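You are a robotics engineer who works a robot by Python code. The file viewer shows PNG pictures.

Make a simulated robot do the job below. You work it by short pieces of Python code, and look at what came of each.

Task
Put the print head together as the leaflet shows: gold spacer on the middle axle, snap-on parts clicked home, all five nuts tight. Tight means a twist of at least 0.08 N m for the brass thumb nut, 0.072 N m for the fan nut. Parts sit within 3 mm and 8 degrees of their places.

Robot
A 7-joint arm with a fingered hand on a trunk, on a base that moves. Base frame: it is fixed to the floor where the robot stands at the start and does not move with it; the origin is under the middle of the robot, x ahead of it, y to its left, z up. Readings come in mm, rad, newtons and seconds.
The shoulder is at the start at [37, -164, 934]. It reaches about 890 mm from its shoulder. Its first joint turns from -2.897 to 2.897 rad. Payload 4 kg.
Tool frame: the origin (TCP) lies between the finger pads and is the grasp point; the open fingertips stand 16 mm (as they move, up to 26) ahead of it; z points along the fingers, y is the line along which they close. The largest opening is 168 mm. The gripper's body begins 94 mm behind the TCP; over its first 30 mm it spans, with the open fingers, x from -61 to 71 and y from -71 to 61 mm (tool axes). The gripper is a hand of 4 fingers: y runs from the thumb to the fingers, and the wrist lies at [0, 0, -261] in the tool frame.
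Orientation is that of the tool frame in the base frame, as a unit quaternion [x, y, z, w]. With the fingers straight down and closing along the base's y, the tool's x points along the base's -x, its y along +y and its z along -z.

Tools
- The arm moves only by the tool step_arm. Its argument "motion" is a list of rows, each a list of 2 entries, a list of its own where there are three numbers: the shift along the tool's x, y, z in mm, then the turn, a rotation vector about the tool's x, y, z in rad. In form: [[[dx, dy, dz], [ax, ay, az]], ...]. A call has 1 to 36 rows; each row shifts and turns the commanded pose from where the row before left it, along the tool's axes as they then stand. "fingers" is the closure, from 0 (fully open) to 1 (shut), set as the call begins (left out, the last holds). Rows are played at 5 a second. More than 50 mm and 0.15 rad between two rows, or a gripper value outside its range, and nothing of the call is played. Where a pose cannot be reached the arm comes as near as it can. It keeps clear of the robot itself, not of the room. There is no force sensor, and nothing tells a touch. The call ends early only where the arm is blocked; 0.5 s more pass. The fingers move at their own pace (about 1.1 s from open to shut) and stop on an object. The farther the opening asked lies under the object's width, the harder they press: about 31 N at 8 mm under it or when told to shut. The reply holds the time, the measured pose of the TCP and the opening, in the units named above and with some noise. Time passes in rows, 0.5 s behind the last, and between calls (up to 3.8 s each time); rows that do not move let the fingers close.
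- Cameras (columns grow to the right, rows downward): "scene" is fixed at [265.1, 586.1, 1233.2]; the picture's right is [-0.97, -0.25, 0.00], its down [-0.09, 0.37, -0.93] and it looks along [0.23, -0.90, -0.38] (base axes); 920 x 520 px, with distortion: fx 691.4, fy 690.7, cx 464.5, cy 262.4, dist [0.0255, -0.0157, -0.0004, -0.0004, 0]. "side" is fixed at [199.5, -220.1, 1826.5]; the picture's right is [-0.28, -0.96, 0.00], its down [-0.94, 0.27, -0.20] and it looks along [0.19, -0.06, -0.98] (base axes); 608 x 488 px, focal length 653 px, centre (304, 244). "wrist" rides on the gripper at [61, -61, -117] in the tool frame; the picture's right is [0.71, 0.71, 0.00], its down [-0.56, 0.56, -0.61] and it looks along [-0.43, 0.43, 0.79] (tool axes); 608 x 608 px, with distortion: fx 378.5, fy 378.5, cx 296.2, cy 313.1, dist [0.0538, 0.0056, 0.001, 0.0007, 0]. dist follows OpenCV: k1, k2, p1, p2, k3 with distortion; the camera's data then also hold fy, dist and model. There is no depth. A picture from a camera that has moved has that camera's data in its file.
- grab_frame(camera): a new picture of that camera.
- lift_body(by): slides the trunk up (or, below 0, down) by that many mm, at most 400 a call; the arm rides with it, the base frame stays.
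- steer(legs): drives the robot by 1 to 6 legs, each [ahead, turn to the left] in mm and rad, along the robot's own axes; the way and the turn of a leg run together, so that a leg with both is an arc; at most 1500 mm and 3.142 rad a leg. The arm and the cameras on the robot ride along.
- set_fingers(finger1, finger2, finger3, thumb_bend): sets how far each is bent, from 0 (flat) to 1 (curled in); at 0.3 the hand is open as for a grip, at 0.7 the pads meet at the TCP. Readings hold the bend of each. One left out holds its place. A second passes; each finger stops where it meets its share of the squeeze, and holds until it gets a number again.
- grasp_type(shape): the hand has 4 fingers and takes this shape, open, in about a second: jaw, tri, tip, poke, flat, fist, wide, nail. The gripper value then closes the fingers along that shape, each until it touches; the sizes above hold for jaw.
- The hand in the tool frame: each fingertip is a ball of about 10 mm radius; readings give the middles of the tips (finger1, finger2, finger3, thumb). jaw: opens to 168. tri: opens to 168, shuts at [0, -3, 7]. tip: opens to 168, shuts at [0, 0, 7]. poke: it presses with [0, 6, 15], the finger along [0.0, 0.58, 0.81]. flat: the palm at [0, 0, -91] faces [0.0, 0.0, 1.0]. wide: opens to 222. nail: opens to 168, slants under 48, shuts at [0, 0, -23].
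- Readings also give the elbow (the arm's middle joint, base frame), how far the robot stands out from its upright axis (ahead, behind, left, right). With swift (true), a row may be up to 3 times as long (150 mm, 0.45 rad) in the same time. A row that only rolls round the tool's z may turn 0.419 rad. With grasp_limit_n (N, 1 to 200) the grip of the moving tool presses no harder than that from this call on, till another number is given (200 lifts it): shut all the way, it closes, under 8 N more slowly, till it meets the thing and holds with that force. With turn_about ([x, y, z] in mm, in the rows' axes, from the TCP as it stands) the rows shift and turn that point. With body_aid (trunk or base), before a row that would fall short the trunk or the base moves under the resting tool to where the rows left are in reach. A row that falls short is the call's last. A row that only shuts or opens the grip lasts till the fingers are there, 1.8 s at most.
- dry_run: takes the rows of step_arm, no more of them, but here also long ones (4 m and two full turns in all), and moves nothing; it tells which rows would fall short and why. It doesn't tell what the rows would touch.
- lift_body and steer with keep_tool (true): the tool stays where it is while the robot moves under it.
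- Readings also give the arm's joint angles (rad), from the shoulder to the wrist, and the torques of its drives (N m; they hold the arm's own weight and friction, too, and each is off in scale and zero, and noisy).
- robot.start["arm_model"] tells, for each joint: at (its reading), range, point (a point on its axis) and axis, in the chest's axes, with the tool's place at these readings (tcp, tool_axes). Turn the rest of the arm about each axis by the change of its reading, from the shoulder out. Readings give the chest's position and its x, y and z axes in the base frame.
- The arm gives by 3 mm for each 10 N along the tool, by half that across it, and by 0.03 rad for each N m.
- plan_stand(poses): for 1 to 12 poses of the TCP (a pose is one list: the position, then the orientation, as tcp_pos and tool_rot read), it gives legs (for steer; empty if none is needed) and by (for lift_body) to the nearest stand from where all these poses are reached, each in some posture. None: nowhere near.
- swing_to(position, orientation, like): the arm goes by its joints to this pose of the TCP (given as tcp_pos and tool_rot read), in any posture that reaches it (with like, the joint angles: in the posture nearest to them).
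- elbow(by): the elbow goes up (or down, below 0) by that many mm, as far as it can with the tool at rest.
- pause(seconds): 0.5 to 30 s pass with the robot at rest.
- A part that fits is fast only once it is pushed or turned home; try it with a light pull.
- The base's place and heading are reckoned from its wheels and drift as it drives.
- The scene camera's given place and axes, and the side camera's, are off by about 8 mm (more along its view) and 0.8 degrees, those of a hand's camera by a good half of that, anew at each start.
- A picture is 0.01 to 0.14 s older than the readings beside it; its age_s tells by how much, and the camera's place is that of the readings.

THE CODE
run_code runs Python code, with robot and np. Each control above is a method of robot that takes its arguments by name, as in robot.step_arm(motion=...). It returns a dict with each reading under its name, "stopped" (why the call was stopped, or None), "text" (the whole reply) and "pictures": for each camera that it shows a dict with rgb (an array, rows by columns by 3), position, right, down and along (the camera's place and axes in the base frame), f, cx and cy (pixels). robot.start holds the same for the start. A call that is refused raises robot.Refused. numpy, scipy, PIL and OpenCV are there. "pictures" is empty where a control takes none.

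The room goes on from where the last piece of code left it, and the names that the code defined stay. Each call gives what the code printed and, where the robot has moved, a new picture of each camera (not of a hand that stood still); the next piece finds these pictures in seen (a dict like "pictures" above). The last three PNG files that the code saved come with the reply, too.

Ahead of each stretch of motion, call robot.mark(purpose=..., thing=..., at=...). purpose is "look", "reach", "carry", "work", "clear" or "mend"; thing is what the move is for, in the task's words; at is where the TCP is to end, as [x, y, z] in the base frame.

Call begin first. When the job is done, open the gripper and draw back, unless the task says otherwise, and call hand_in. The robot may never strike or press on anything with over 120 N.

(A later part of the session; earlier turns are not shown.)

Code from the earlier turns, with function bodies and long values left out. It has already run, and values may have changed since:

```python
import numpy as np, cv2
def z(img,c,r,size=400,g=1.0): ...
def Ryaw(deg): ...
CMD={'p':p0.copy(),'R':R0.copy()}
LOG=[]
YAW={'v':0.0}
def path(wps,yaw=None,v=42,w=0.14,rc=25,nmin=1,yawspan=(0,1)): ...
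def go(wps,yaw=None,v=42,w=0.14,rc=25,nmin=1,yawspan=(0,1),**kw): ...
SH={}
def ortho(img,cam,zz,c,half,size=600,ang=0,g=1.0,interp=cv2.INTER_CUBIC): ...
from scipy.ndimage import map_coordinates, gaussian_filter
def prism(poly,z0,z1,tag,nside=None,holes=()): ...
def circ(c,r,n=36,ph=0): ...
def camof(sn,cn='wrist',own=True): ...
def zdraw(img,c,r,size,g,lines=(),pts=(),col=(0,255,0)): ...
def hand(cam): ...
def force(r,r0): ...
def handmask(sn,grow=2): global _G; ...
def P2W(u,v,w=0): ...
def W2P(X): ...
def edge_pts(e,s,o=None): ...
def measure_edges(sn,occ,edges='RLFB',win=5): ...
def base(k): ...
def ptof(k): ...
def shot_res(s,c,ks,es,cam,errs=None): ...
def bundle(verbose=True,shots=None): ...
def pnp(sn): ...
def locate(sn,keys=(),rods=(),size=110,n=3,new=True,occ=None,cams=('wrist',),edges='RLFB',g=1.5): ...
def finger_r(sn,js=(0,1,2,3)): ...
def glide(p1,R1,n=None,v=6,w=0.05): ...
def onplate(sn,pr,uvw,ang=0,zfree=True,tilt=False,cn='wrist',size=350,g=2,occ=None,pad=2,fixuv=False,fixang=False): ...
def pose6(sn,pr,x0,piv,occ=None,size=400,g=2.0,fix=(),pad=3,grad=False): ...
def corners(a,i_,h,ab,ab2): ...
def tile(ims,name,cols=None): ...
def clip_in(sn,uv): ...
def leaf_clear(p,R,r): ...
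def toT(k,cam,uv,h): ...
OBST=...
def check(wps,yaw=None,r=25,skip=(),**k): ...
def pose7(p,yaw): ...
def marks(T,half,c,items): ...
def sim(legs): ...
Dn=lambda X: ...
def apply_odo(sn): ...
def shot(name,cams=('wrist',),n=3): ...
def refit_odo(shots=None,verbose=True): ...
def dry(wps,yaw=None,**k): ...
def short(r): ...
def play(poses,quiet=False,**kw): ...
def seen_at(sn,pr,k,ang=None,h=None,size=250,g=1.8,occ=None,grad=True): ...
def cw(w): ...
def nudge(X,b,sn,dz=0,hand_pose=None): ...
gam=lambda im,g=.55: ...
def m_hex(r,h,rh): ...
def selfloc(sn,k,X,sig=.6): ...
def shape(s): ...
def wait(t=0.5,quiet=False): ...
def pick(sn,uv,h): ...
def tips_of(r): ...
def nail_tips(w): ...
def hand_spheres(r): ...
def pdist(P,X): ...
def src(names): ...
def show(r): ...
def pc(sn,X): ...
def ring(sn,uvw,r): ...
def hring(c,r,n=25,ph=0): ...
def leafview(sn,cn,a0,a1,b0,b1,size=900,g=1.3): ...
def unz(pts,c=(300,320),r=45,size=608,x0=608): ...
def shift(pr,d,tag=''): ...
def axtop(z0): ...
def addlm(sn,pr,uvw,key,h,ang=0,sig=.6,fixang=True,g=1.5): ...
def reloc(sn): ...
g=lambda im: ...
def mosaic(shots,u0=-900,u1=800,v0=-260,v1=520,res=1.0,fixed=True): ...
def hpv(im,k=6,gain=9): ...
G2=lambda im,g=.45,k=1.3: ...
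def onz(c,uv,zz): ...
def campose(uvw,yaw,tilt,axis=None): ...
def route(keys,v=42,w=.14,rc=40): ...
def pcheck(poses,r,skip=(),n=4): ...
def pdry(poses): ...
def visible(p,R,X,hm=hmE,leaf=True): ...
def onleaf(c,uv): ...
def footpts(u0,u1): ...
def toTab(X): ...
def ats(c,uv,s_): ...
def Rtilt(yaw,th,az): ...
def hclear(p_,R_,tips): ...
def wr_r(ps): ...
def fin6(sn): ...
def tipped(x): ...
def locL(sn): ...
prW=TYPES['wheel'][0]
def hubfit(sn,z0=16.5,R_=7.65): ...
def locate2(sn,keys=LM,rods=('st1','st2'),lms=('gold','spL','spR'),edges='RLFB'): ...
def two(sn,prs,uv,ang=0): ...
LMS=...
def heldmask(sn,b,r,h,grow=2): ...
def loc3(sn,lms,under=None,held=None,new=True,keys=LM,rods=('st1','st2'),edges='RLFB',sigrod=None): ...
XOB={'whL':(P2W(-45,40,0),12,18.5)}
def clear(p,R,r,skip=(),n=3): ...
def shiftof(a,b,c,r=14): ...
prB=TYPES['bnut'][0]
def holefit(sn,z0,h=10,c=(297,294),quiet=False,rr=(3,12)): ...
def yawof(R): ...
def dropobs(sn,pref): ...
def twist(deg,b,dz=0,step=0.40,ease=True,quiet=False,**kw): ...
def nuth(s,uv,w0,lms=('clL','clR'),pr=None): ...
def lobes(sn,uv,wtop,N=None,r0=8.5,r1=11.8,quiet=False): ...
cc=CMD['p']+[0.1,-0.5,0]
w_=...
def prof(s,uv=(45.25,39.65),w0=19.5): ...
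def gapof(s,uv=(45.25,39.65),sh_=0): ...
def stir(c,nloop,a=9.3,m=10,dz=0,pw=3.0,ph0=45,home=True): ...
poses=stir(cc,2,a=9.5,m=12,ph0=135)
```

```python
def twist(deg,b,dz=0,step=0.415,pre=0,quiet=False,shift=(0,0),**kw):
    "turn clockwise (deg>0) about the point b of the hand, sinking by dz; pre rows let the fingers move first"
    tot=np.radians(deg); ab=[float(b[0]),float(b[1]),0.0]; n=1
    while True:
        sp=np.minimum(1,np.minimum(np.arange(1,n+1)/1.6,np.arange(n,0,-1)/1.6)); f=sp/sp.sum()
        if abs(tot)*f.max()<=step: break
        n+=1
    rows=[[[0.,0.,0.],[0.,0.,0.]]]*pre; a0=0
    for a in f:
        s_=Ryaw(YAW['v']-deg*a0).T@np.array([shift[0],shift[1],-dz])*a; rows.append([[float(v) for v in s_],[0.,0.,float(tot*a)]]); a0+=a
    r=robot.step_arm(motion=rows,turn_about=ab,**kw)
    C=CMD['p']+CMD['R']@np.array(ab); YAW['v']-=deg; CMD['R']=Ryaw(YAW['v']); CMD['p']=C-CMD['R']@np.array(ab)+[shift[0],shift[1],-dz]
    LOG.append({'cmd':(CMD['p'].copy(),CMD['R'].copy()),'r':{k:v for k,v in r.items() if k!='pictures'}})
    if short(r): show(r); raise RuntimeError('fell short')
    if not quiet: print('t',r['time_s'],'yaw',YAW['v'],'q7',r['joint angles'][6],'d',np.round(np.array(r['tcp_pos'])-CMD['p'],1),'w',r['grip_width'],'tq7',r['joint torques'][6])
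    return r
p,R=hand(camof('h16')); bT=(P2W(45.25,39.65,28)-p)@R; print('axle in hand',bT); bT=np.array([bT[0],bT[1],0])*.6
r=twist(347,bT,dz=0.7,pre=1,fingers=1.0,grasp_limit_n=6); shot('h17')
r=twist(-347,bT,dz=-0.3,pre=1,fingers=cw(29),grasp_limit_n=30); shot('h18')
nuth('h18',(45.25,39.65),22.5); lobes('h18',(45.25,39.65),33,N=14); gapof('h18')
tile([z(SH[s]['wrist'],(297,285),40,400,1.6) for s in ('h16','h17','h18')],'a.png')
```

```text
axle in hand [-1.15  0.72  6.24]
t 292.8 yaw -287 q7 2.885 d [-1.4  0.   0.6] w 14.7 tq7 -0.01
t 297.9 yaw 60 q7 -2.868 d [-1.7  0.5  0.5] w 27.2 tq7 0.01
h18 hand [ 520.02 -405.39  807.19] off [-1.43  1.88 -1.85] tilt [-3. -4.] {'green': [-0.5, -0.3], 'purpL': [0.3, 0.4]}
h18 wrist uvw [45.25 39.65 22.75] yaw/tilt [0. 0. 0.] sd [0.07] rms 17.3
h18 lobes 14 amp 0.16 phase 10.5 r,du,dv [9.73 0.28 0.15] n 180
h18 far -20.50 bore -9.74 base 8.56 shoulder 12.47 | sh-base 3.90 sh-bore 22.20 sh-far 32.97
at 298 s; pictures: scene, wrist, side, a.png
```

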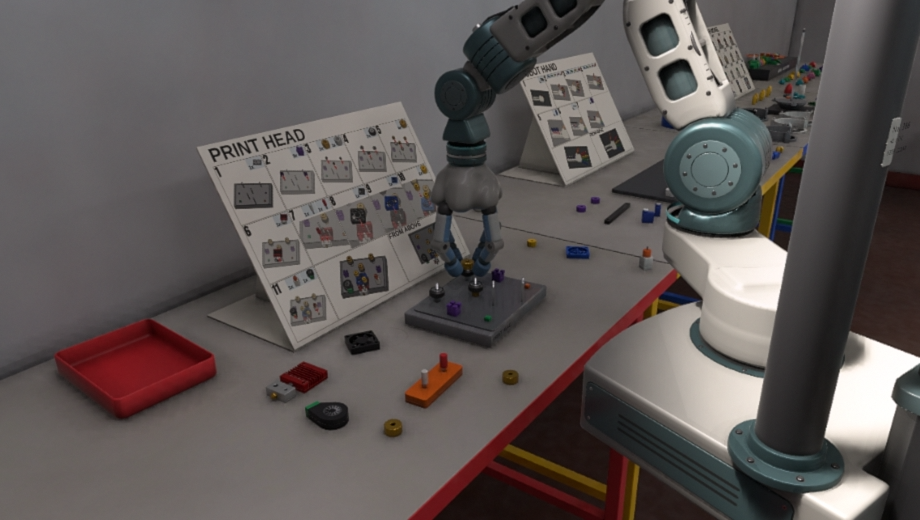

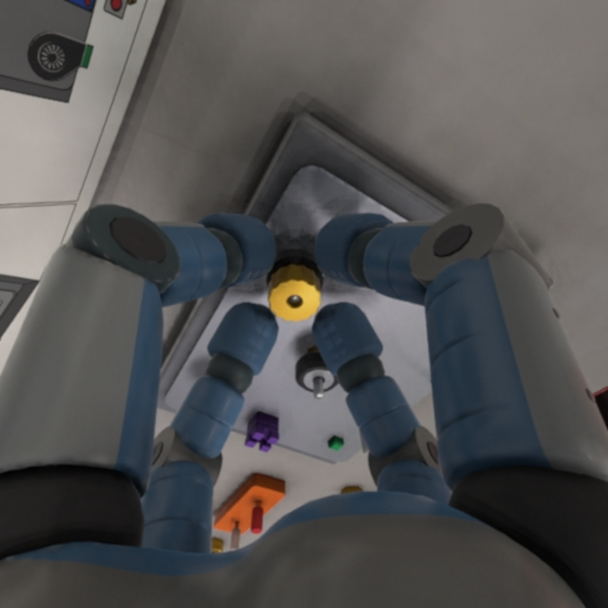

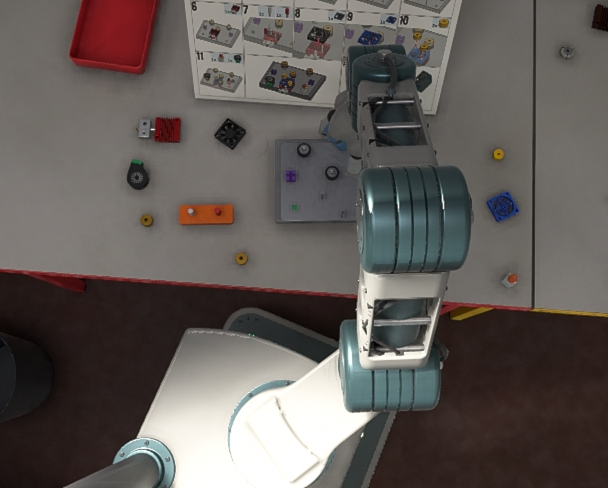

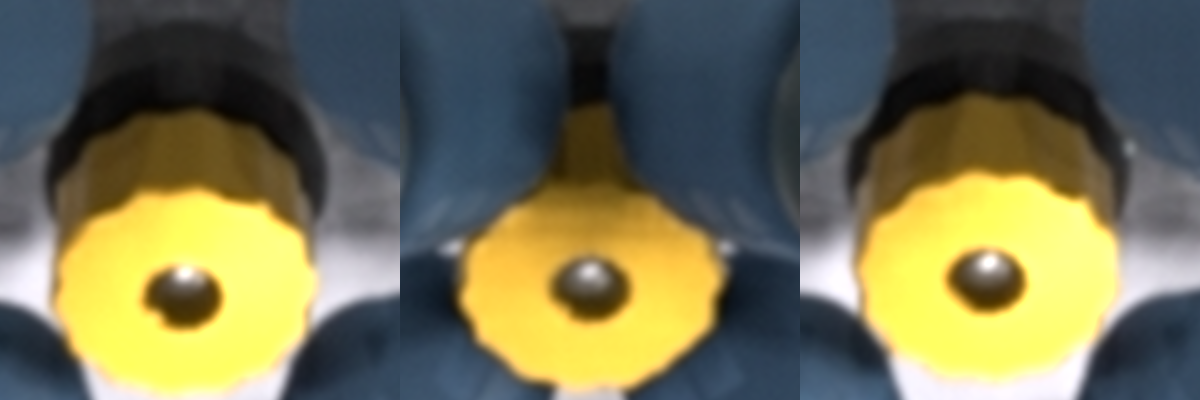

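```python
def tq7(n=12):
    v=[robot.grab_frame(camera='side') for _ in range(n)]; a=np.array([q['joint torques'][6] for q in v]); return round(float(a.mean()),3),round(float(a.std()),3),v[-1]['time_s']
print('open',tq7())
def stroke(tag,uv,w0,deg=347,lim=6,back=True,dz=.7,bdz=-.7,opn=29):
    r=twist(deg,bT,dz=dz,pre=1,fingers=1.0,grasp_limit_n=lim); T=tq7(); print('  twist held',T)
    if abs(T[0])>0.06 or not back: shot(tag+'g'); return None,T[0]
    r=twist(-deg,bT,dz=bdz,pre=1,fingers=cw(opn),grasp_limit_n=30); shot(tag)
    w_,p,R=nuth(tag,uv,w0); ph=lobes(tag,uv,w_+10,N=14); print('  axle in hand',(P2W(*uv,28)-p)@R); return w_,T[0]
w_=22.75
for i in range(3):
    w1,T=stroke('h%d'%(19+i),(45.25,39.65),w_-.7)
    if w1 is None or w_-w1<0.3: break
    w_=w1
last=list(SH)[-1]; tile([z(SH[s]['wrist'],(297,285),40,400,1.6) for s in ('h18',last)],'a.png')
```

```text
Traceback (most recent call last):
  File "code211", line 3, in <module>
    print('open',tq7())
                 ~~~^^
  File "code211", line 2, in tq7
    v=[robot.grab_frame(camera='side') for _ in range(n)]; a=np.array([q['joint torques'][6] for q in v]); return round(float(a.mean()),3),round(float(a.std()),3),v[-1]['time_s']
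                                                                       ~^^^^^^^^^^^^^^^^^
KeyError: 'joint torques'
at 298 s; pictures: none, as the robot has not moved
```

```python
q=robot.grab_frame(camera='side'); print([k for k in q if k!='pictures'])
for i in range(3):
    q=robot.dry_run(motion=[[[0,0,0],[0,0,0]]]); print(q.get('time_s'),q.get('joint torques'),[k for k in q if k!='pictures'] if i==0 else '')
```

```text
['stopped', 'text', 'taken']
None None ['stopped', 'text', 'every row is in reach', 'fingertips at the last pose, as now bent (base frame)']
None None 
None None
at 298 s; pictures: scene, wrist, side
```

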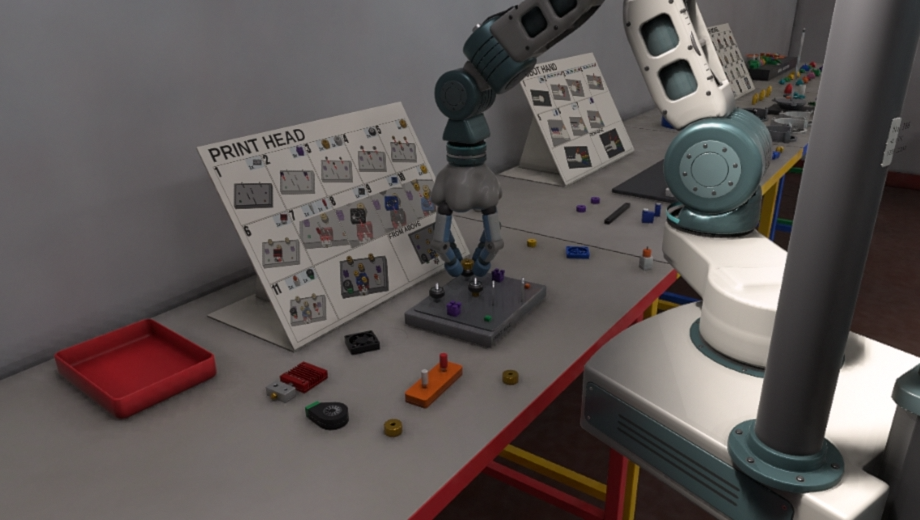

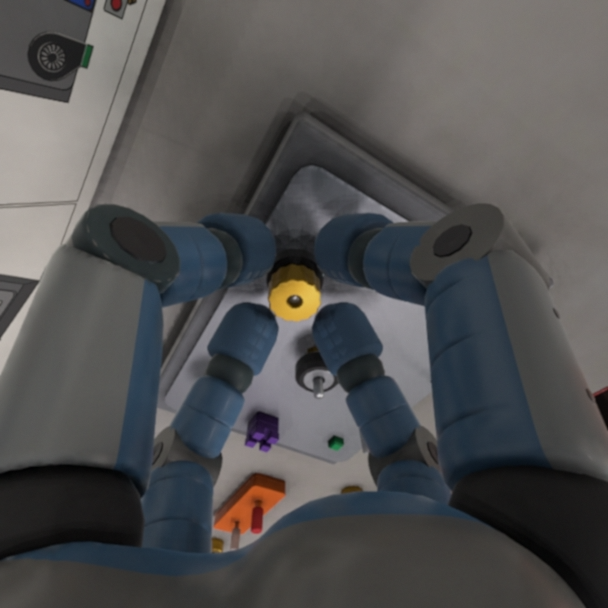

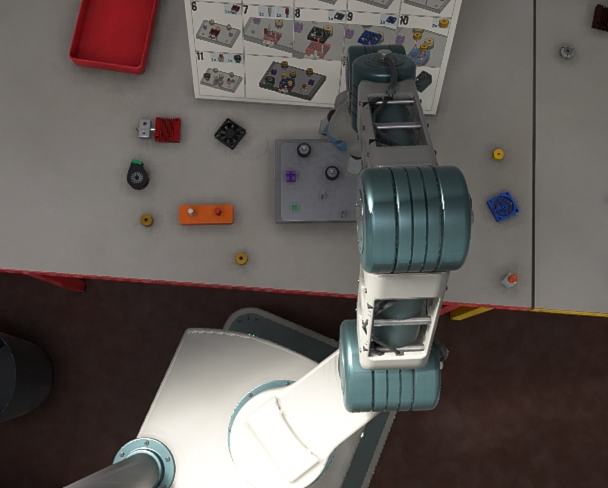

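```python
PH={'v':10.5}
def stroke(tag,uv,w0,deg=347,lim=6,dz=.7,bdz=-.7,opn=29,pr=None,N=14,lms=('clL','clR'),hn=10,rr=(8.5,11.8)):
    r=twist(deg,bT,dz=dz,pre=1,fingers=1.0,grasp_limit_n=lim); T=r['joint torques'][6]
    if abs(T)>0.075: shot(tag+'g'); return None,T
    r=twist(-deg,bT,dz=bdz,pre=1,fingers=cw(opn),grasp_limit_n=30); shot(tag)
    import io,contextlib
    with contextlib.redirect_stdout(io.StringIO()): w_,p,R=nuth(tag,uv,w0,lms,pr)
    ph=lobes(tag,uv,w_+hn,N=N,quiet=True,r0=rr[0],r1=rr[1]); per=360/N; slip=(ph-(PH['v']-deg)+per/2)%per-per/2; PH['v']=ph
    print('  ',tag,'nut base %.2f lobe lag %.1f'%(w_,slip),'axle in hand',(P2W(*uv,w_+8)-p)@R); return w_,T
w_=22.75
for i in range(3):
    w1,T=stroke('h%d'%(19+i),(45.25,39.65),w_-.7)
    if w1 is None or w_-w1<0.3: break
    w_=w1
last=list(SH)[-1]; tile([z(SH[s]['wrist'],(297,285),40,400,1.6) for s in ('h18',last)],'a.png')
```

```text
t 303.1 yaw -287 q7 2.901 d [-2.1 -0.7 -1. ] w 16.4 tq7 -0.01
t 308.1 yaw 60 q7 -2.868 d [-2.8 -1.2 -1.6] w 29.3 tq7 0.03
   h19 nut base 22.08 lobe lag -5.1 axle in hand [-0.9   0.46  4.33]
t 312.4 yaw -287 q7 2.908 d [-1.3 -0.4 -0. ] w 16.2 tq7 0.11
at 312 s; pictures: scene, wrist, side, a.png
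```

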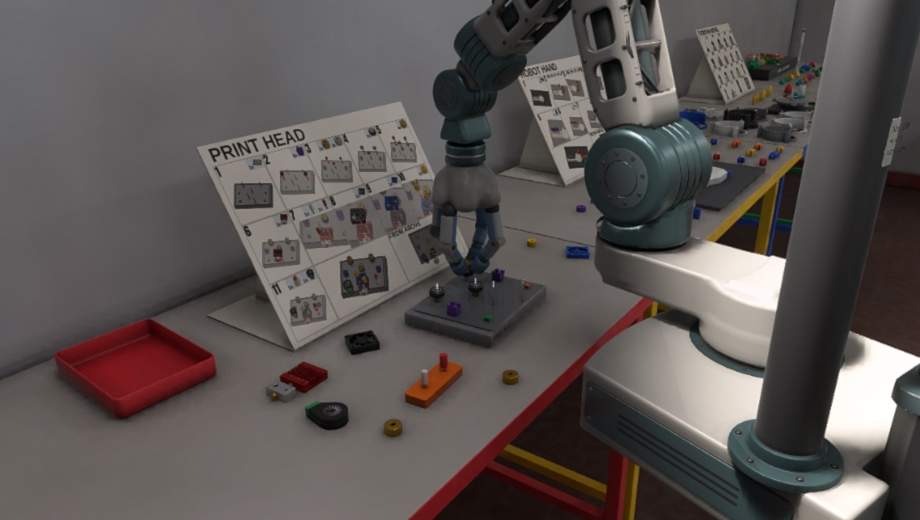

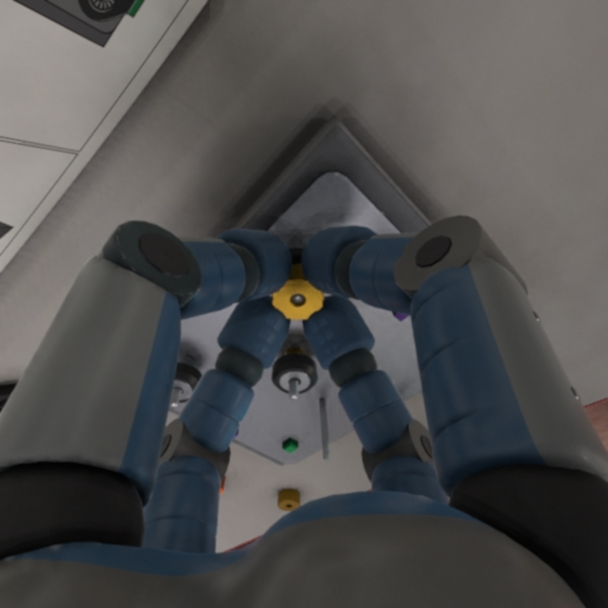

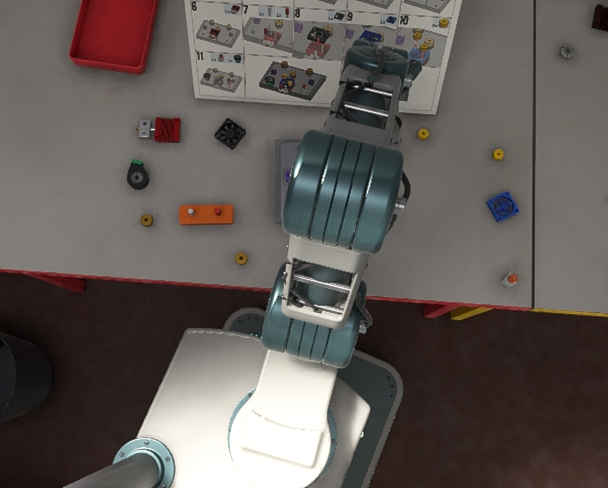

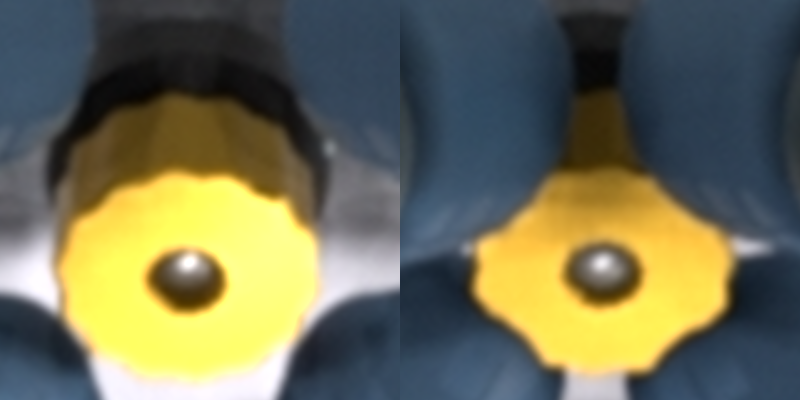

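```python
print([wait(0.5,True)['joint torques'][6] for _ in range(3)])
nuth('h20g',(45.25,39.65),21.5); ph=lobes('h20g',(45.25,39.65),31.5,N=14); print(PH,(ph-(PH['v']-347)+12.86)%25.71-12.86)
T=np.array([L['r']['joint torques'][6] for L in LOG if 'joint torques' in L['r']][:-4]); print(T.mean(),T.std(),np.abs(T).max(),len(T))
for s,uv in (('h20g',(.2,-.35)),('h8',(.2,-.35)),('g8',(.2,-.35)),('h8',(-44.75,40.45)),('g8',(-44.75,40.45))):
    onplate(s,prW,(*uv,9),zfree=True,fixang=True,fixuv=True)
```

```text
[0.04, 0.08, 0.1]
h20g hand [ 521.29 -404.92  807.16] off [-0.34  2.32 -1.18] tilt [-3. -5.] {'green': [-0.3, -0.0]}
h20g wrist uvw [45.25 39.65 21.02] yaw/tilt [0. 0. 0.] sd [0.12] rms 22.1
h20g lobes 14 amp 0.16 phase 12.7 r,du,dv [ 9.79 -0.1  -0.02] n 180
{'v': np.float64(18.447147525769584)} 7.0070901270850285
-0.0114375 0.027473780113955924 0.08 160
h20g wrist uvw [ 0.2  -0.35  9.57] yaw/tilt [0. 0. 0.] sd [0.08] rms 14.2
h8 wrist uvw [ 0.2  -0.35 10.18] yaw/tilt [0. 0. 0.] sd [0.12] rms 11.4
g8 wrist uvw [ 0.2  -0.35  8.74] yaw/tilt [0. 0. 0.] sd [0.11] rms 14.3
h8 wrist uvw [-44.75  40.45   7.51] yaw/tilt [0. 0. 0.] sd [0.1] rms 19.7
g8 wrist uvw [-44.75  40.45   9.36] yaw/tilt [0. 0. 0.] sd [0.15] rms 14.0
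at 314 s; pictures: scene, wrist, side
```

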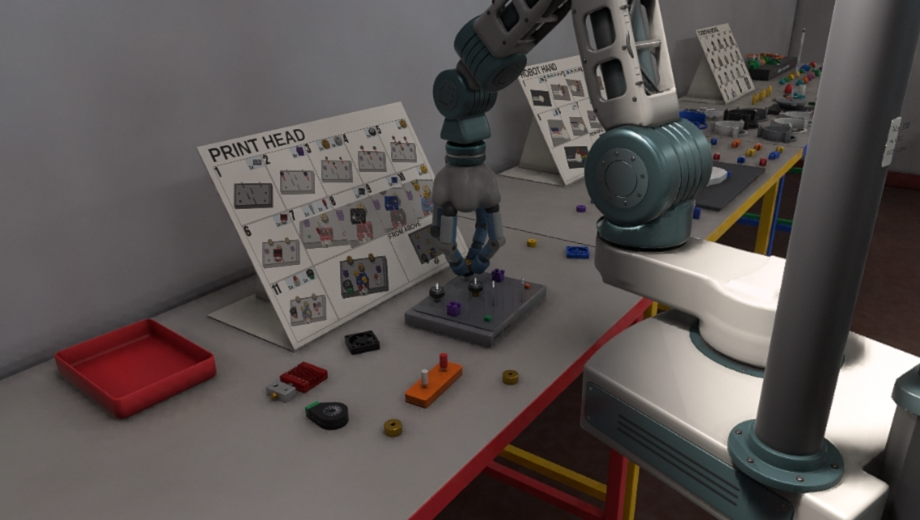

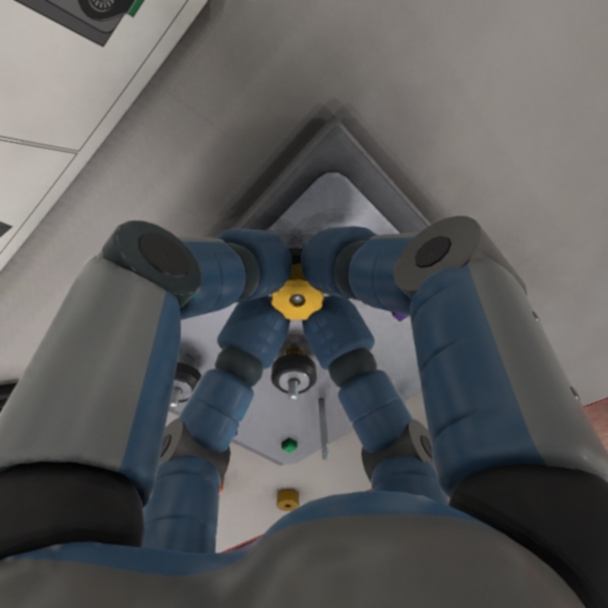

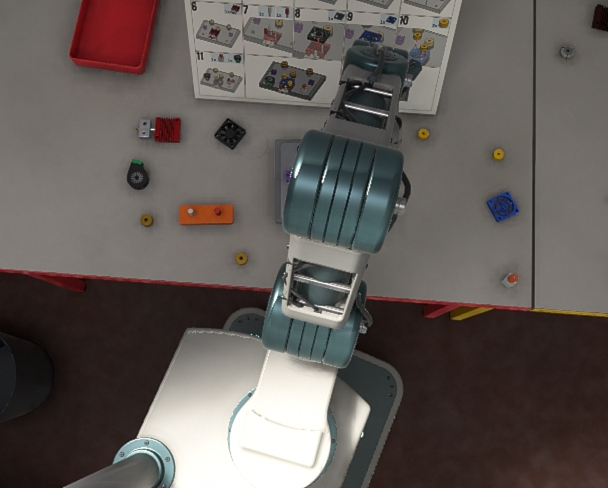

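```python
r=twist(-70,bT,dz=-0.3,pre=1,fingers=cw(29),grasp_limit_n=30); shot('h21')
w_,p,R=nuth('h21',(45.25,39.65),21); ph0=lobes('h21',(45.25,39.65),31.2,N=14)
r=twist(25,bT,dz=0,step=.15,pre=1,fingers=1.0,grasp_limit_n=12); T=[r['joint torques'][6]]+[wait(.5,True)['joint torques'][6] for _ in range(2)]; print(T)
shot('h22'); nuth('h22',(45.25,39.65),21); ph1=lobes('h22',(45.25,39.65),31.2,N=14); print('turned',(ph0-ph1)%25.71)
tile([z(SH[s]['wrist'],(297,285),40,400,1.6) for s in ('h21','h22')],'a.png')
```

```text
t 316.0 yaw -217 q7 1.763 d [-1.7 -0.9 -0.1] w 29.6 tq7 0.02
h21 hand [ 521.13 -404.82  806.86] off [-1.1   1.71 -1.79] tilt [-1. -5.] {'orange': [0.3, 0.2], 'purpR': [-0.5, 0.9]}
h21 wrist uvw [45.25 39.65 21.01] yaw/tilt [0. 0. 0.] sd [0.1] rms 10.2
h21 lobes 14 amp 0.15 phase 12.8 r,du,dv [ 9.87 -0.17  0.32] n 180
t 317.8 yaw -242 q7 2.168 d [-1.  -0.1 -0.3] w 15.6 tq7 0.15
[0.15, 0.14, 0.16]
h22 hand [ 521.71 -404.47  807.69] off [-0.42  2.39 -0.96] tilt [ -3. -11.] {'orange': [0.4, 0.6]}
h22 wrist uvw [45.25 39.65 21.8 ] yaw/tilt [0. 0. 0.] sd [0.2] rms 12.9
h22 lobes 14 amp 0.10 phase 12.1 r,du,dv [ 9.7  -0.13 -0.21] n 149
turned 0.7115106139083878
at 319 s; pictures: scene, wrist, side, a.png
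```

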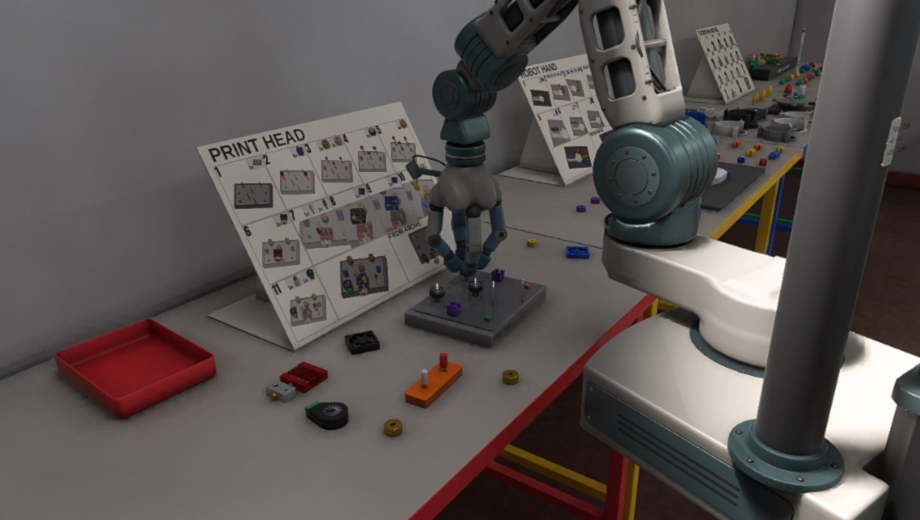

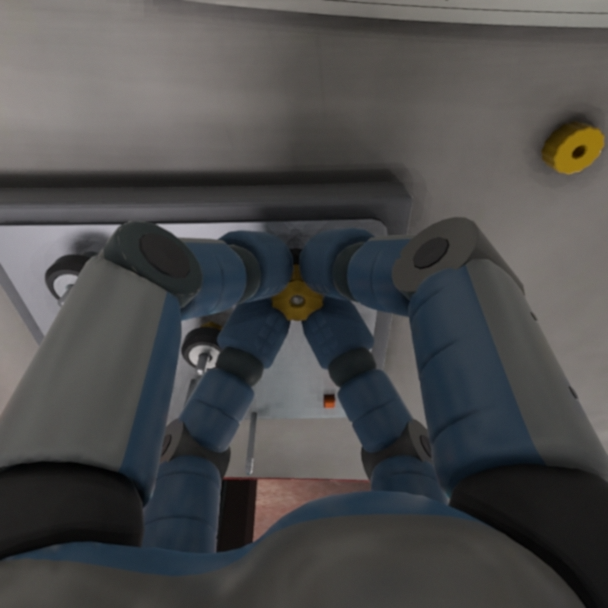

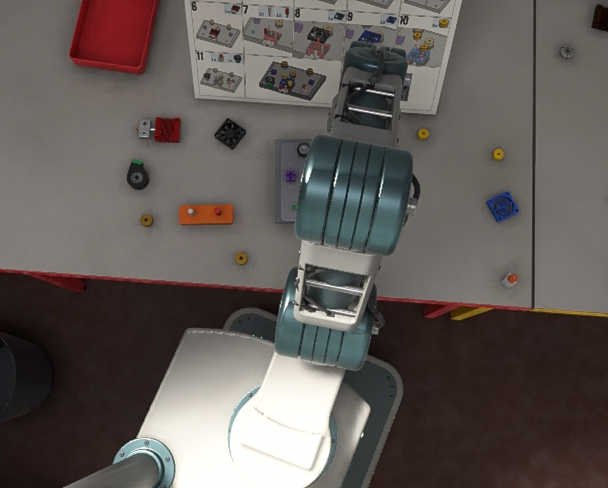

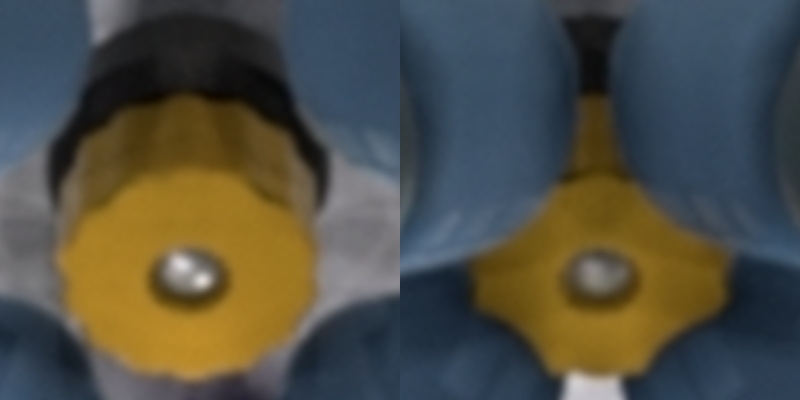

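```python
XOB['nutR']=(P2W(45,40,0),10.2,31)
def tip_tips(w): return np.array([[124,0,-13],[0,w/2+9.5,7],[-124,0,-13],[0,-w/2-9.5,7]])
for k in ('bn1','bn2'):
    print(k,'jaw',[(y,clear(base(k)+[0,0,17.3],Ryaw(y),26,(k,),1)[0]) for y in range(-60,91,15)])
    print(k,'tip',[(y,clear(base(k)+[0,0,17.3],Ryaw(y),tip_tips(32),(k,),1)[0]) for y in range(-90,91,15)])
XOB['nutL']=(P2W(-45,40,0),10.2,31)
for wt in (41,35):
  for w_ in (15,29): print('axM',wt,w_,[(y,clear(P2W(0,0,wt),Ryaw(y),tip_tips(w_),('axM','whM'),1)[0]) for y in (40,35,30,25,20,0,-15,-30,-45,-60,-80,-95,-100,-105,-110,-115)])
XOB.pop('nutL')
```

```text
bn1 jaw [(-60, (23.1, 'red')), (-45, (28.9, 'jig')), (-30, (24.3, 'holder')), (-15, (17.2, 'holder')), (0, (14.6, 'holder')), (15, (16.7, 'red')), (30, (23.1, 'red')), (45, (28.9, 'jig')), (60, (24.3, 'holder')), (75, (17.2, 'holder')), (90, (14.6, 'holder'))]
bn1 tip [(-90, (14.4, 'plate')), (-75, (-3.5, 'plate')), (-60, (-8.1, 'green')), (-45, (-1.9, 'plate')), (-30, (16.2, 'jig')), (-15, (29.7, 'holder')), (0, (22.9, 'red')), (15, (14.6, 'holder')), (30, (-2.7, 'white')), (45, (9.4, 'holder')), (60, (24.5, 'holder')), (75, (17.6, 'holder')), (90, (14.4, 'plate'))]
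bn2 jaw [(-60, (18.8, 'holder')), (-45, (15.3, 'holder')), (-30, (9.6, 'holder')), (-15, (8.4, 'holder')), (0, (9.5, 'holder')), (15, (12.9, 'holder')), (30, (18.8, 'holder')), (45, (15.3, 'holder')), (60, (9.6, 'holder')), (75, (8.4, 'holder')), (90, (9.5, 'holder'))]
bn2 tip [(-90, (9.9, 'red')), (-75, (14.1, 'blower')), (-60, (20.1, 'blower')), (-45, (15.5, 'holder')), (-30, (9.9, 'holder')), (-15, (8.7, 'holder')), (0, (9.9, 'holder')), (15, (13.2, 'holder')), (30, (19.1, 'holder')), (45, (21.1, 'blower')), (60, (13.1, 'blower')), (75, (-9.8, 'red')), (90, (9.9, 'red'))]
axM 41 15 [(40, (0.2, 'st1')), (35, (1.9, 'st1')), (30, (4.0, 'st1')), (25, (6.3, 'st1')), (20, (8.7, 'st1')), (0, (17.7, 'nutR')), (-15, (22.0, 'plate')), (-30, (18.2, 'nutL')), (-45, (14.2, 'nutL')), (-60, (13.2, 'nutL')), (-80, (16.7, 'nutL')), (-95, (9.2, 'st1')), (-100, (6.8, 'st1')), (-105, (4.4, 'st1')), (-110, (2.3, 'st1')), (-115, (0.5, 'st1'))]
axM 41 29 [(40, (-4.2, 'st1')), (35, (-1.4, 'st1')), (30, (1.7, 'st1')), (25, (4.8, 'st1')), (20, (7.9, 'st1')), (0, (14.2, 'nutR')), (-15, (20.9, 'nutR')), (-30, (14.7, 'nutL')), (-45, (9.8, 'nutL')), (-60, (8.5, 'nutL')), (-80, (12.9, 'nutL')), (-95, (8.6, 'st1')), (-100, (5.4, 'st1')), (-105, (2.3, 'st1')), (-110, (-0.7, 'st1')), (-115, (-3.6, 'st1'))]
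axM 35 15 [(40, (-1.8, 'st1')), (35, (0.7, 'st1')), (30, (3.4, 'st1')), (25, (6.2, 'st1')), (20, (8.6, 'st1')), (0, (15.2, 'nutR')), (-15, (16.0, 'plate')), (-30, (15.8, 'nutL')), (-45, (11.4, 'nutL')), (-60, (10.3, 'nutL')), (-80, (14.1, 'nutL')), (-95, (9.2, 'st1')), (-100, (6.7, 'st1')), (-105, (4.0, 'st1')), (-110, (1.2, 'st1')), (-115, (-1.3, 'st1'))]
axM 35 29 [(40, (-4.4, 'st1')), (35, (-1.6, 'st1')), (30, (1.5, 'st1')), (25, (4.5, 'nutR')), (20, (4.9, 'nutR')), (0, (11.5, 'nutR')), (-15, (16.1, 'plate')), (-30, (12.2, 'nutL')), (-45, (6.2, 'nutL')), (-60, (4.6, 'nutL')), (-80, (10.0, 'nutL')), (-95, (8.5, 'st1')), (-100, (5.3, 'st1')), (-105, (2.2, 'st1')), (-110, (-0.9, 'st1')), (-115, (-3.8, 'st1'))]
at 319 s; pictures: none, as the robot has not moved
```

```python
T=base('bn2')+[-0.5,0,0]; yw=-58
tgt=np.array([T[0]-0.3,T[1]-1.0,780.0]); p0=CMD['p'].copy()
robot.mark(purpose='clear',thing='brass thumb nut',at=[520,-405,850])
r=play([(p0,CMD['R'])]+[(p0+[0,0,h],CMD['R']) for h in (10,30)],fingers=cw(31),grasp_limit_n=30)
wps=[p0+[0,0,48],[520,-200,852],[tgt[0],tgt[1]-10,835],[tgt[0],tgt[1],808],tgt]
poses,y1=path(wps,yw,42,0.148,20,1,(0,0.88)); ck=pcheck(poses,26,skip=('bn2','axR','whR','nutR'),n=4); print(len(poses),ck)
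if ck[0][0]>5:
    robot.mark(purpose='reach',thing='brass thumb nut',at=[float(v) for v in tgt.round(0)])
    r=play(poses); YAW['v']=yw; rA=r
    shot('i1'); X,_,V=seen_at('i1',prB,'bn2')
    tile([V],'a.png')
```

```text
t 320.6 stopped None tcp [ 519.9 -409.   839.6] d [-2.2 -2.1  1. ] w 32.1 bend [0.63, 0.63, 0.63, 0.62] 
   tips [[24.2, 0.1, 5.4], [-0.1, 24.7, 7.7], [-25.1, -0.2, 6.4], [0.6, -25.0, 6.1]] tq [0.75, 0.39, -8.65, -5.46, -0.02, -0.04, -0.03]
27 [(24.8, 'holder'), (26.1, 'blower'), (28.9, 'axM'), (29.6, 'axL')]
t 326.3 stopped None tcp [512.6 -34.2 778.2] d [ 0.8 -0.8 -1.8] w 32.1 bend [0.63, 0.63, 0.63, 0.62] 
   tips [[24.2, 0.1, 5.4], [-0.1, 24.7, 7.7], [-25.1, -0.2, 6.4], [0.6, -25.0, 6.1]] tq [0.7, -0.22, -9.67, -3.83, 0.0, -0.1, 0.0]
i1 bn2 at [511.35 -32.52 748.47] moved [-1.28 -0.11] yaw None in hand [-0.78  0.41 28.62] rms 6.8
at 326 s; pictures: scene, wrist, side, a.png
```

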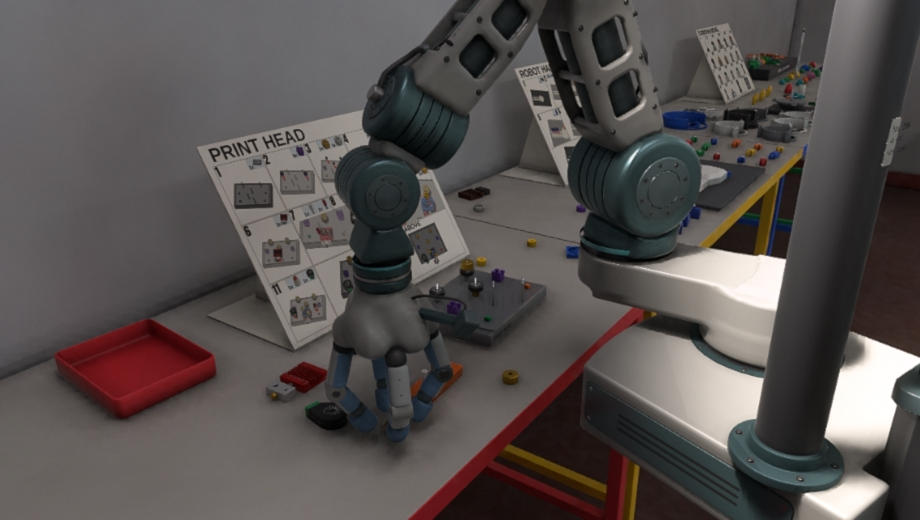

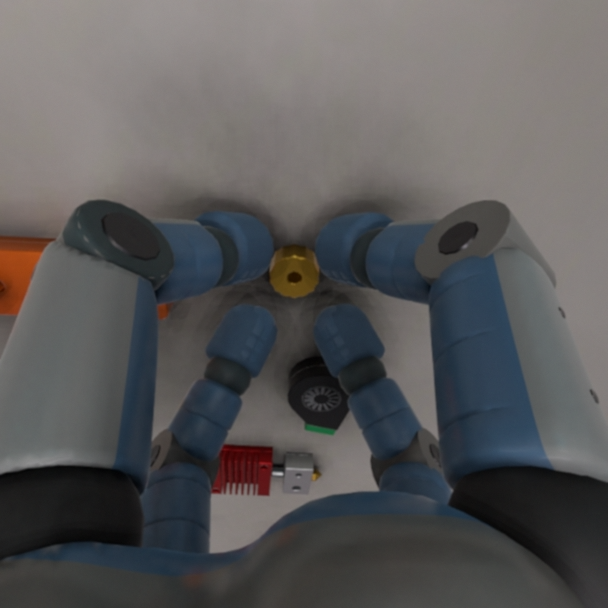

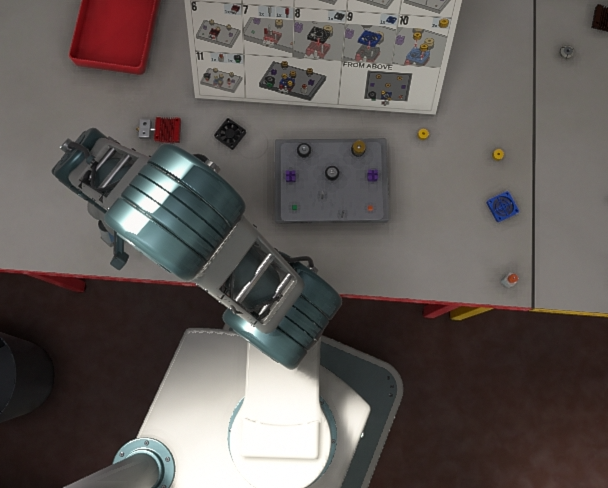

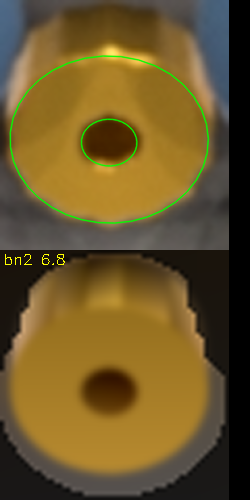

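```python
c=CMD['p'].copy(); c[2]-=(28.62-14.6)
r=go([c],v=8,nmin=3); F=force(r,rA); print('F',F)
shot('i2'); X2,_,V=seen_at('i2',prB,'bn2')
if F[2]>2:
    c=c+[0,0,min(4,F[2]/3)]
    r=play([(c,Ryaw(yw))]*2,fingers=1.0,grasp_limit_n=5)
    robot.mark(purpose='carry',thing='brass thumb nut',at=[545,-319,815])
    r=go([c+[0,0,20]],v=6,nmin=3)
    shot('i3'); bN=holefit('i3',17.3)
    tile([z(SH[s]['wrist'],(297,290),50,400,1.3) for s in ('i2','i3')],'a.png')
```

```text
t 327.4 stopped None tcp [513.5 -34.8 767.6] d [ 1.7 -1.4  1.6] w 32.7 bend [0.63, 0.63, 0.63, 0.62] 
   tips [[24.2, 0.1, 5.4], [-0.4, 24.0, 5.6], [-25.1, -0.2, 6.4], [0.6, -25.0, 6.1]] tq [0.77, 0.06, -6.89, -2.58, -0.23, -0.04, -0.06]
F [-0.57 -0.15  9.42]
i2 bn2 at [511.   -33.03 748.47] moved [-1.64 -0.61] yaw None in hand [-0.38 -0.68 17.33] rms 7.5
t 328.3 stopped None tcp [512.2 -34.5 768.2] d [ 0.4 -1.1 -0.9] w 14.2 bend [0.66, 0.66, 0.66, 0.67] 
   tips [[19.3, 0.4, 6.8], [0.3, 18.8, 6.8], [-17.7, 0.3, 7.2], [0.1, -17.7, 6.0]] tq [0.15, -0.38, -8.15, -3.37, -0.22, -0.19, -0.01]
t 329.8 stopped None tcp [512.7 -33.6 786.8] d [ 0.9 -0.2 -2.3] w 16.8 bend [0.66, 0.66, 0.67, 0.66] 
   tips [[17.7, -0.5, 6.2], [-0.5, 18.0, 6.2], [-16.9, -0.4, 6.2], [0.2, -17.4, 6.3]] tq [0.3, 0.44, -9.12, -4.69, 0.07, 0.06, -0.04]
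i3 bore px [296.39 292.55] xy,r [0.25 0.8  2.69] mad 0.14
at 330 s; pictures: scene, wrist, side, a.png
```

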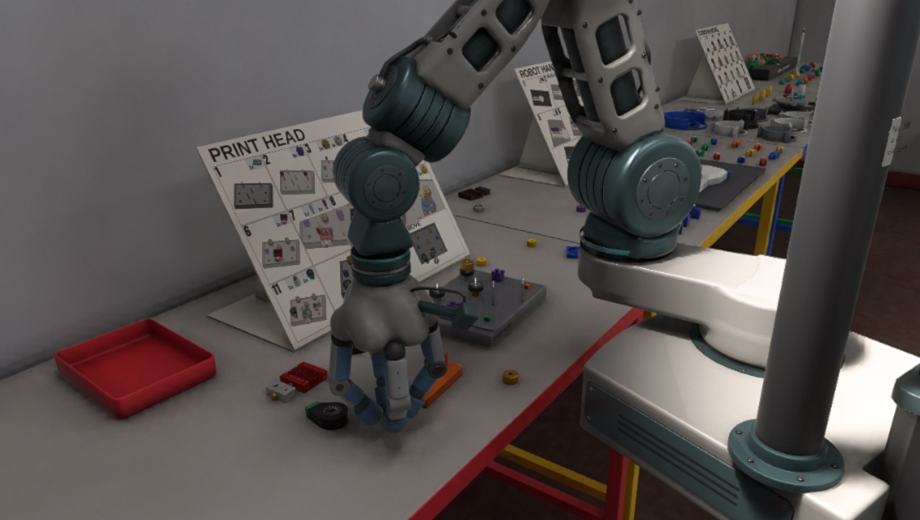

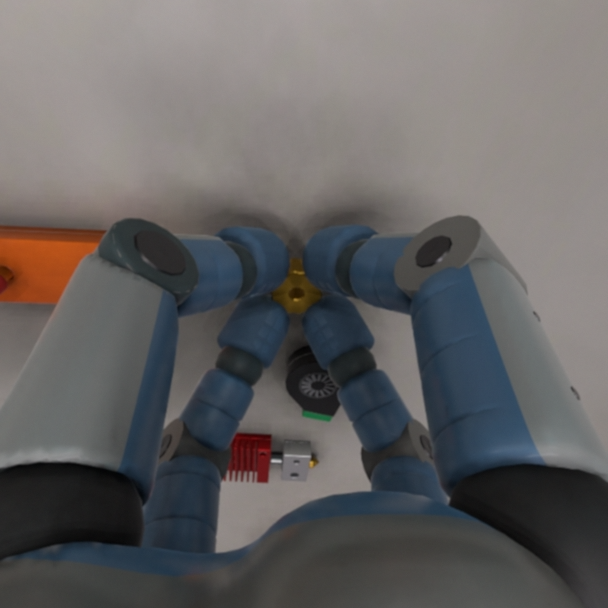

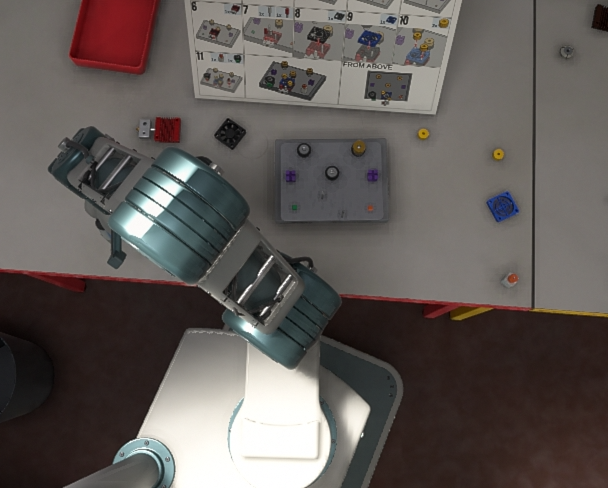

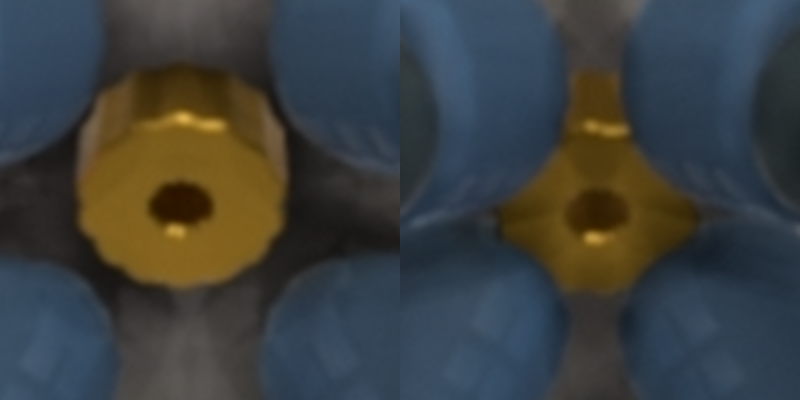

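```python
OBST.pop('bn2',None); UL=(-44.75,40.45)
yw=70; Tm=P2W(*UL,32.5); tgt=Tm-Ryaw(yw)@bN-np.array([-1.0,0.6,-1.7])
p0=CMD['p'].copy()
poses,y1=path([p0+[0,-5,45],[535,-200,850],tgt+[0,10,24],tgt+[0,0,12],tgt],yw,33,0.148,16,1,(0.02,0.9)); print(tgt,len(poses),pcheck(poses,19,skip=('axL',),n=5))
r=play(poses); YAW['v']=yw; rA=r; print(r['joint angles'])
shot('i4'); bN=holefit('i4',17.3)
p,R,V=loc3('i4',('whM','clL','clR'),None,None,new=False,rods=())
print('nudge',nudge(P2W(*UL,31.5),bN,'i4'))
tile([zdraw(SH['i4']['wrist'],(297,280),50,500,1.5,[ring('i4',(*UL,19.5),7.65),hring(bN,10)])]+V,'a.png')
```

```text
[ 546.99 -319.3   824.5 ] 19 [(13.0, 'whL'), (20.4, 'purpL'), (30.3, 'plate'), (31.9, 'whM'), (33.8, 'holder')]
t 334.1 stopped None tcp [ 546.2 -318.8  823.9] d [-0.8  0.5 -0.6] w 16.8 bend [0.66, 0.66, 0.66, 0.66] 
   tips [[17.7, -0.5, 6.2], [-0.5, 18.0, 6.2], [-16.9, -0.4, 6.2], [0.2, -17.4, 6.3]] tq [0.68, -0.27, -10.54, -4.85, 0.15, -0.18, -0.02]
[0.307, -0.951, 0.274, 2.054, 0.01, 0.817, -2.838]
i4 bore px [295.72 293.76] xy,r [-0.35  1.02  3.  ] mad 0.06
i4 hand [ 546.79 -316.57  822.69] off [-0.2   2.74 -1.82] tilt [-5. -8.] {'green': [-0.2, -0.2], 'purpR': [0.3, 0.2]}
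nudge [-0.71 -2.65 -0.88]
at 334 s; pictures: scene, wrist, side, a.png
```

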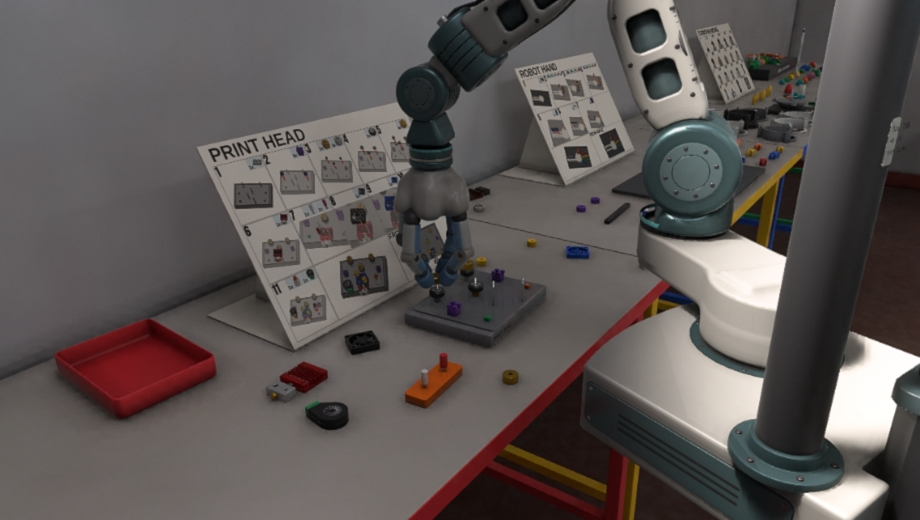

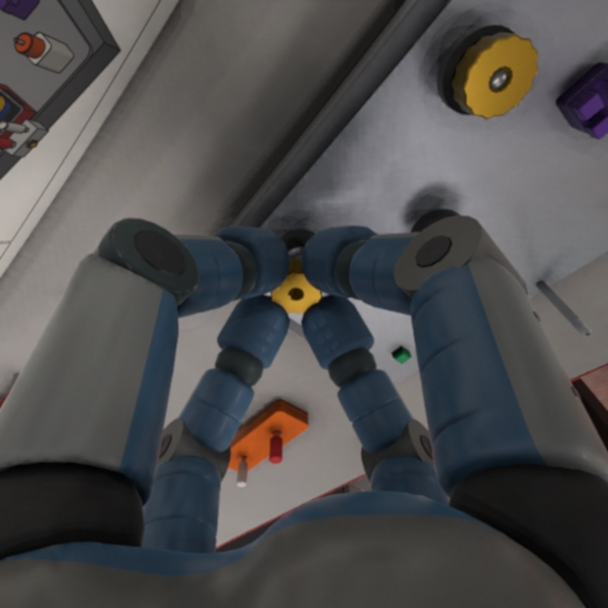

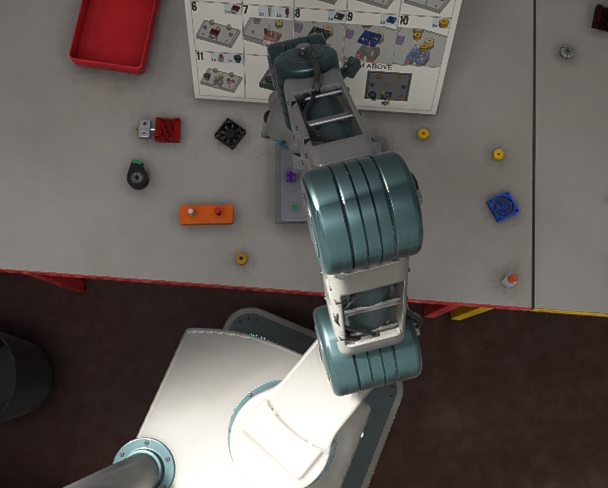

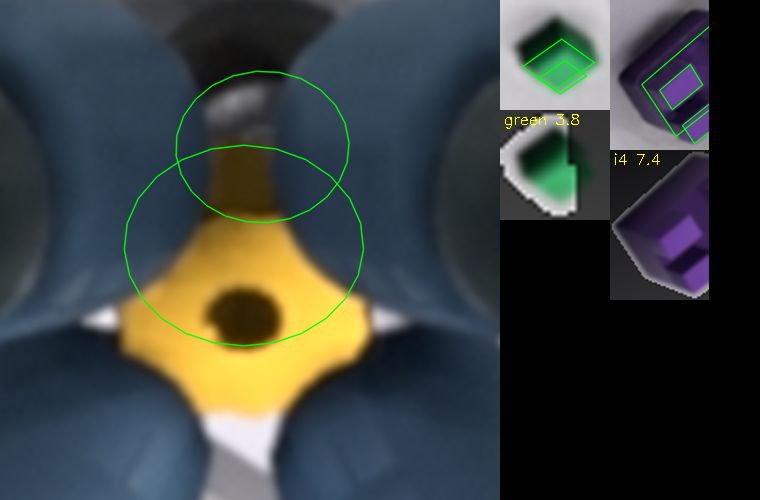

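```python
def up(pr,h): return [dict(q,z0=q['z0']+h,z1=q['z1']+h) for q in pr]
prN2=[prism(circ((0,0),9.85,36),0,10,'n',3,holes=[circ((0,0),2.9,24)])]
prWN=up(prW[:1],9.3)+up(prN2,21.0)
LMS['nutR']=(prWN,(45.15,39.8,0),'axR@12',12,0)
p,R,V=loc3('i4',('nutR','clR'),None,None,new=False,rods=())
d=nudge(P2W(*UL,31.2),bN,'i4'); print('nudge',d)
r=go([CMD['p']+[d[0]*.65,d[1]*.7,d[2]]],v=3,nmin=2)
shot('i5'); bN=holefit('i5',17.3)
p,R,V=loc3('i5',('nutR','clR'),None,None,new=False,rods=())
print('nudge',nudge(P2W(*UL,30.3),bN,'i5'),'F',force(r,rA))
tile([zdraw(SH['i5']['wrist'],(297,280),50,500,1.5,[ring('i5',(*UL,19.5),7.65),hring(bN,10)])]+V,'a.png')
```

```text
i4 hand [ 546.81 -316.63  822.7 ] off [-0.18  2.68 -1.8 ] tilt [-5. -8.] {'green': [-0.3, -0.2], 'axR@12': [-0.3, -0.9], 'purpR': [0.2, 0.4]}
nudge [-0.73 -2.59 -1.2 ]
t 334.8 stopped None tcp [ 546.6 -321.1  823.9] d [0.1 0.  0.6] w 16.8 bend [0.66, 0.66, 0.66, 0.66] 
   tips [[17.7, -0.5, 6.2], [-0.5, 18.0, 6.2], [-16.9, -0.4, 6.2], [0.2, -17.4, 6.3]] tq [1.08, 0.42, -10.11, -5.29, 0.01, -0.18, -0.06]
i5 bore px [295.69 293.78] xy,r [-0.37  1.02  3.03] mad 0.04
i5 hand [ 545.89 -318.21  821.41] off [-0.62  2.91 -1.9 ] tilt [-4. -8.] {'green': [-0.4, -0.2], 'axR@12': [-0.2, -1.0], 'purpR': [0.4, 0.4]}
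nudge [ 0.16 -1.02 -0.81] F [-1.06  1.25  1.37]
at 335 s; pictures: scene, wrist, side, a.png
```

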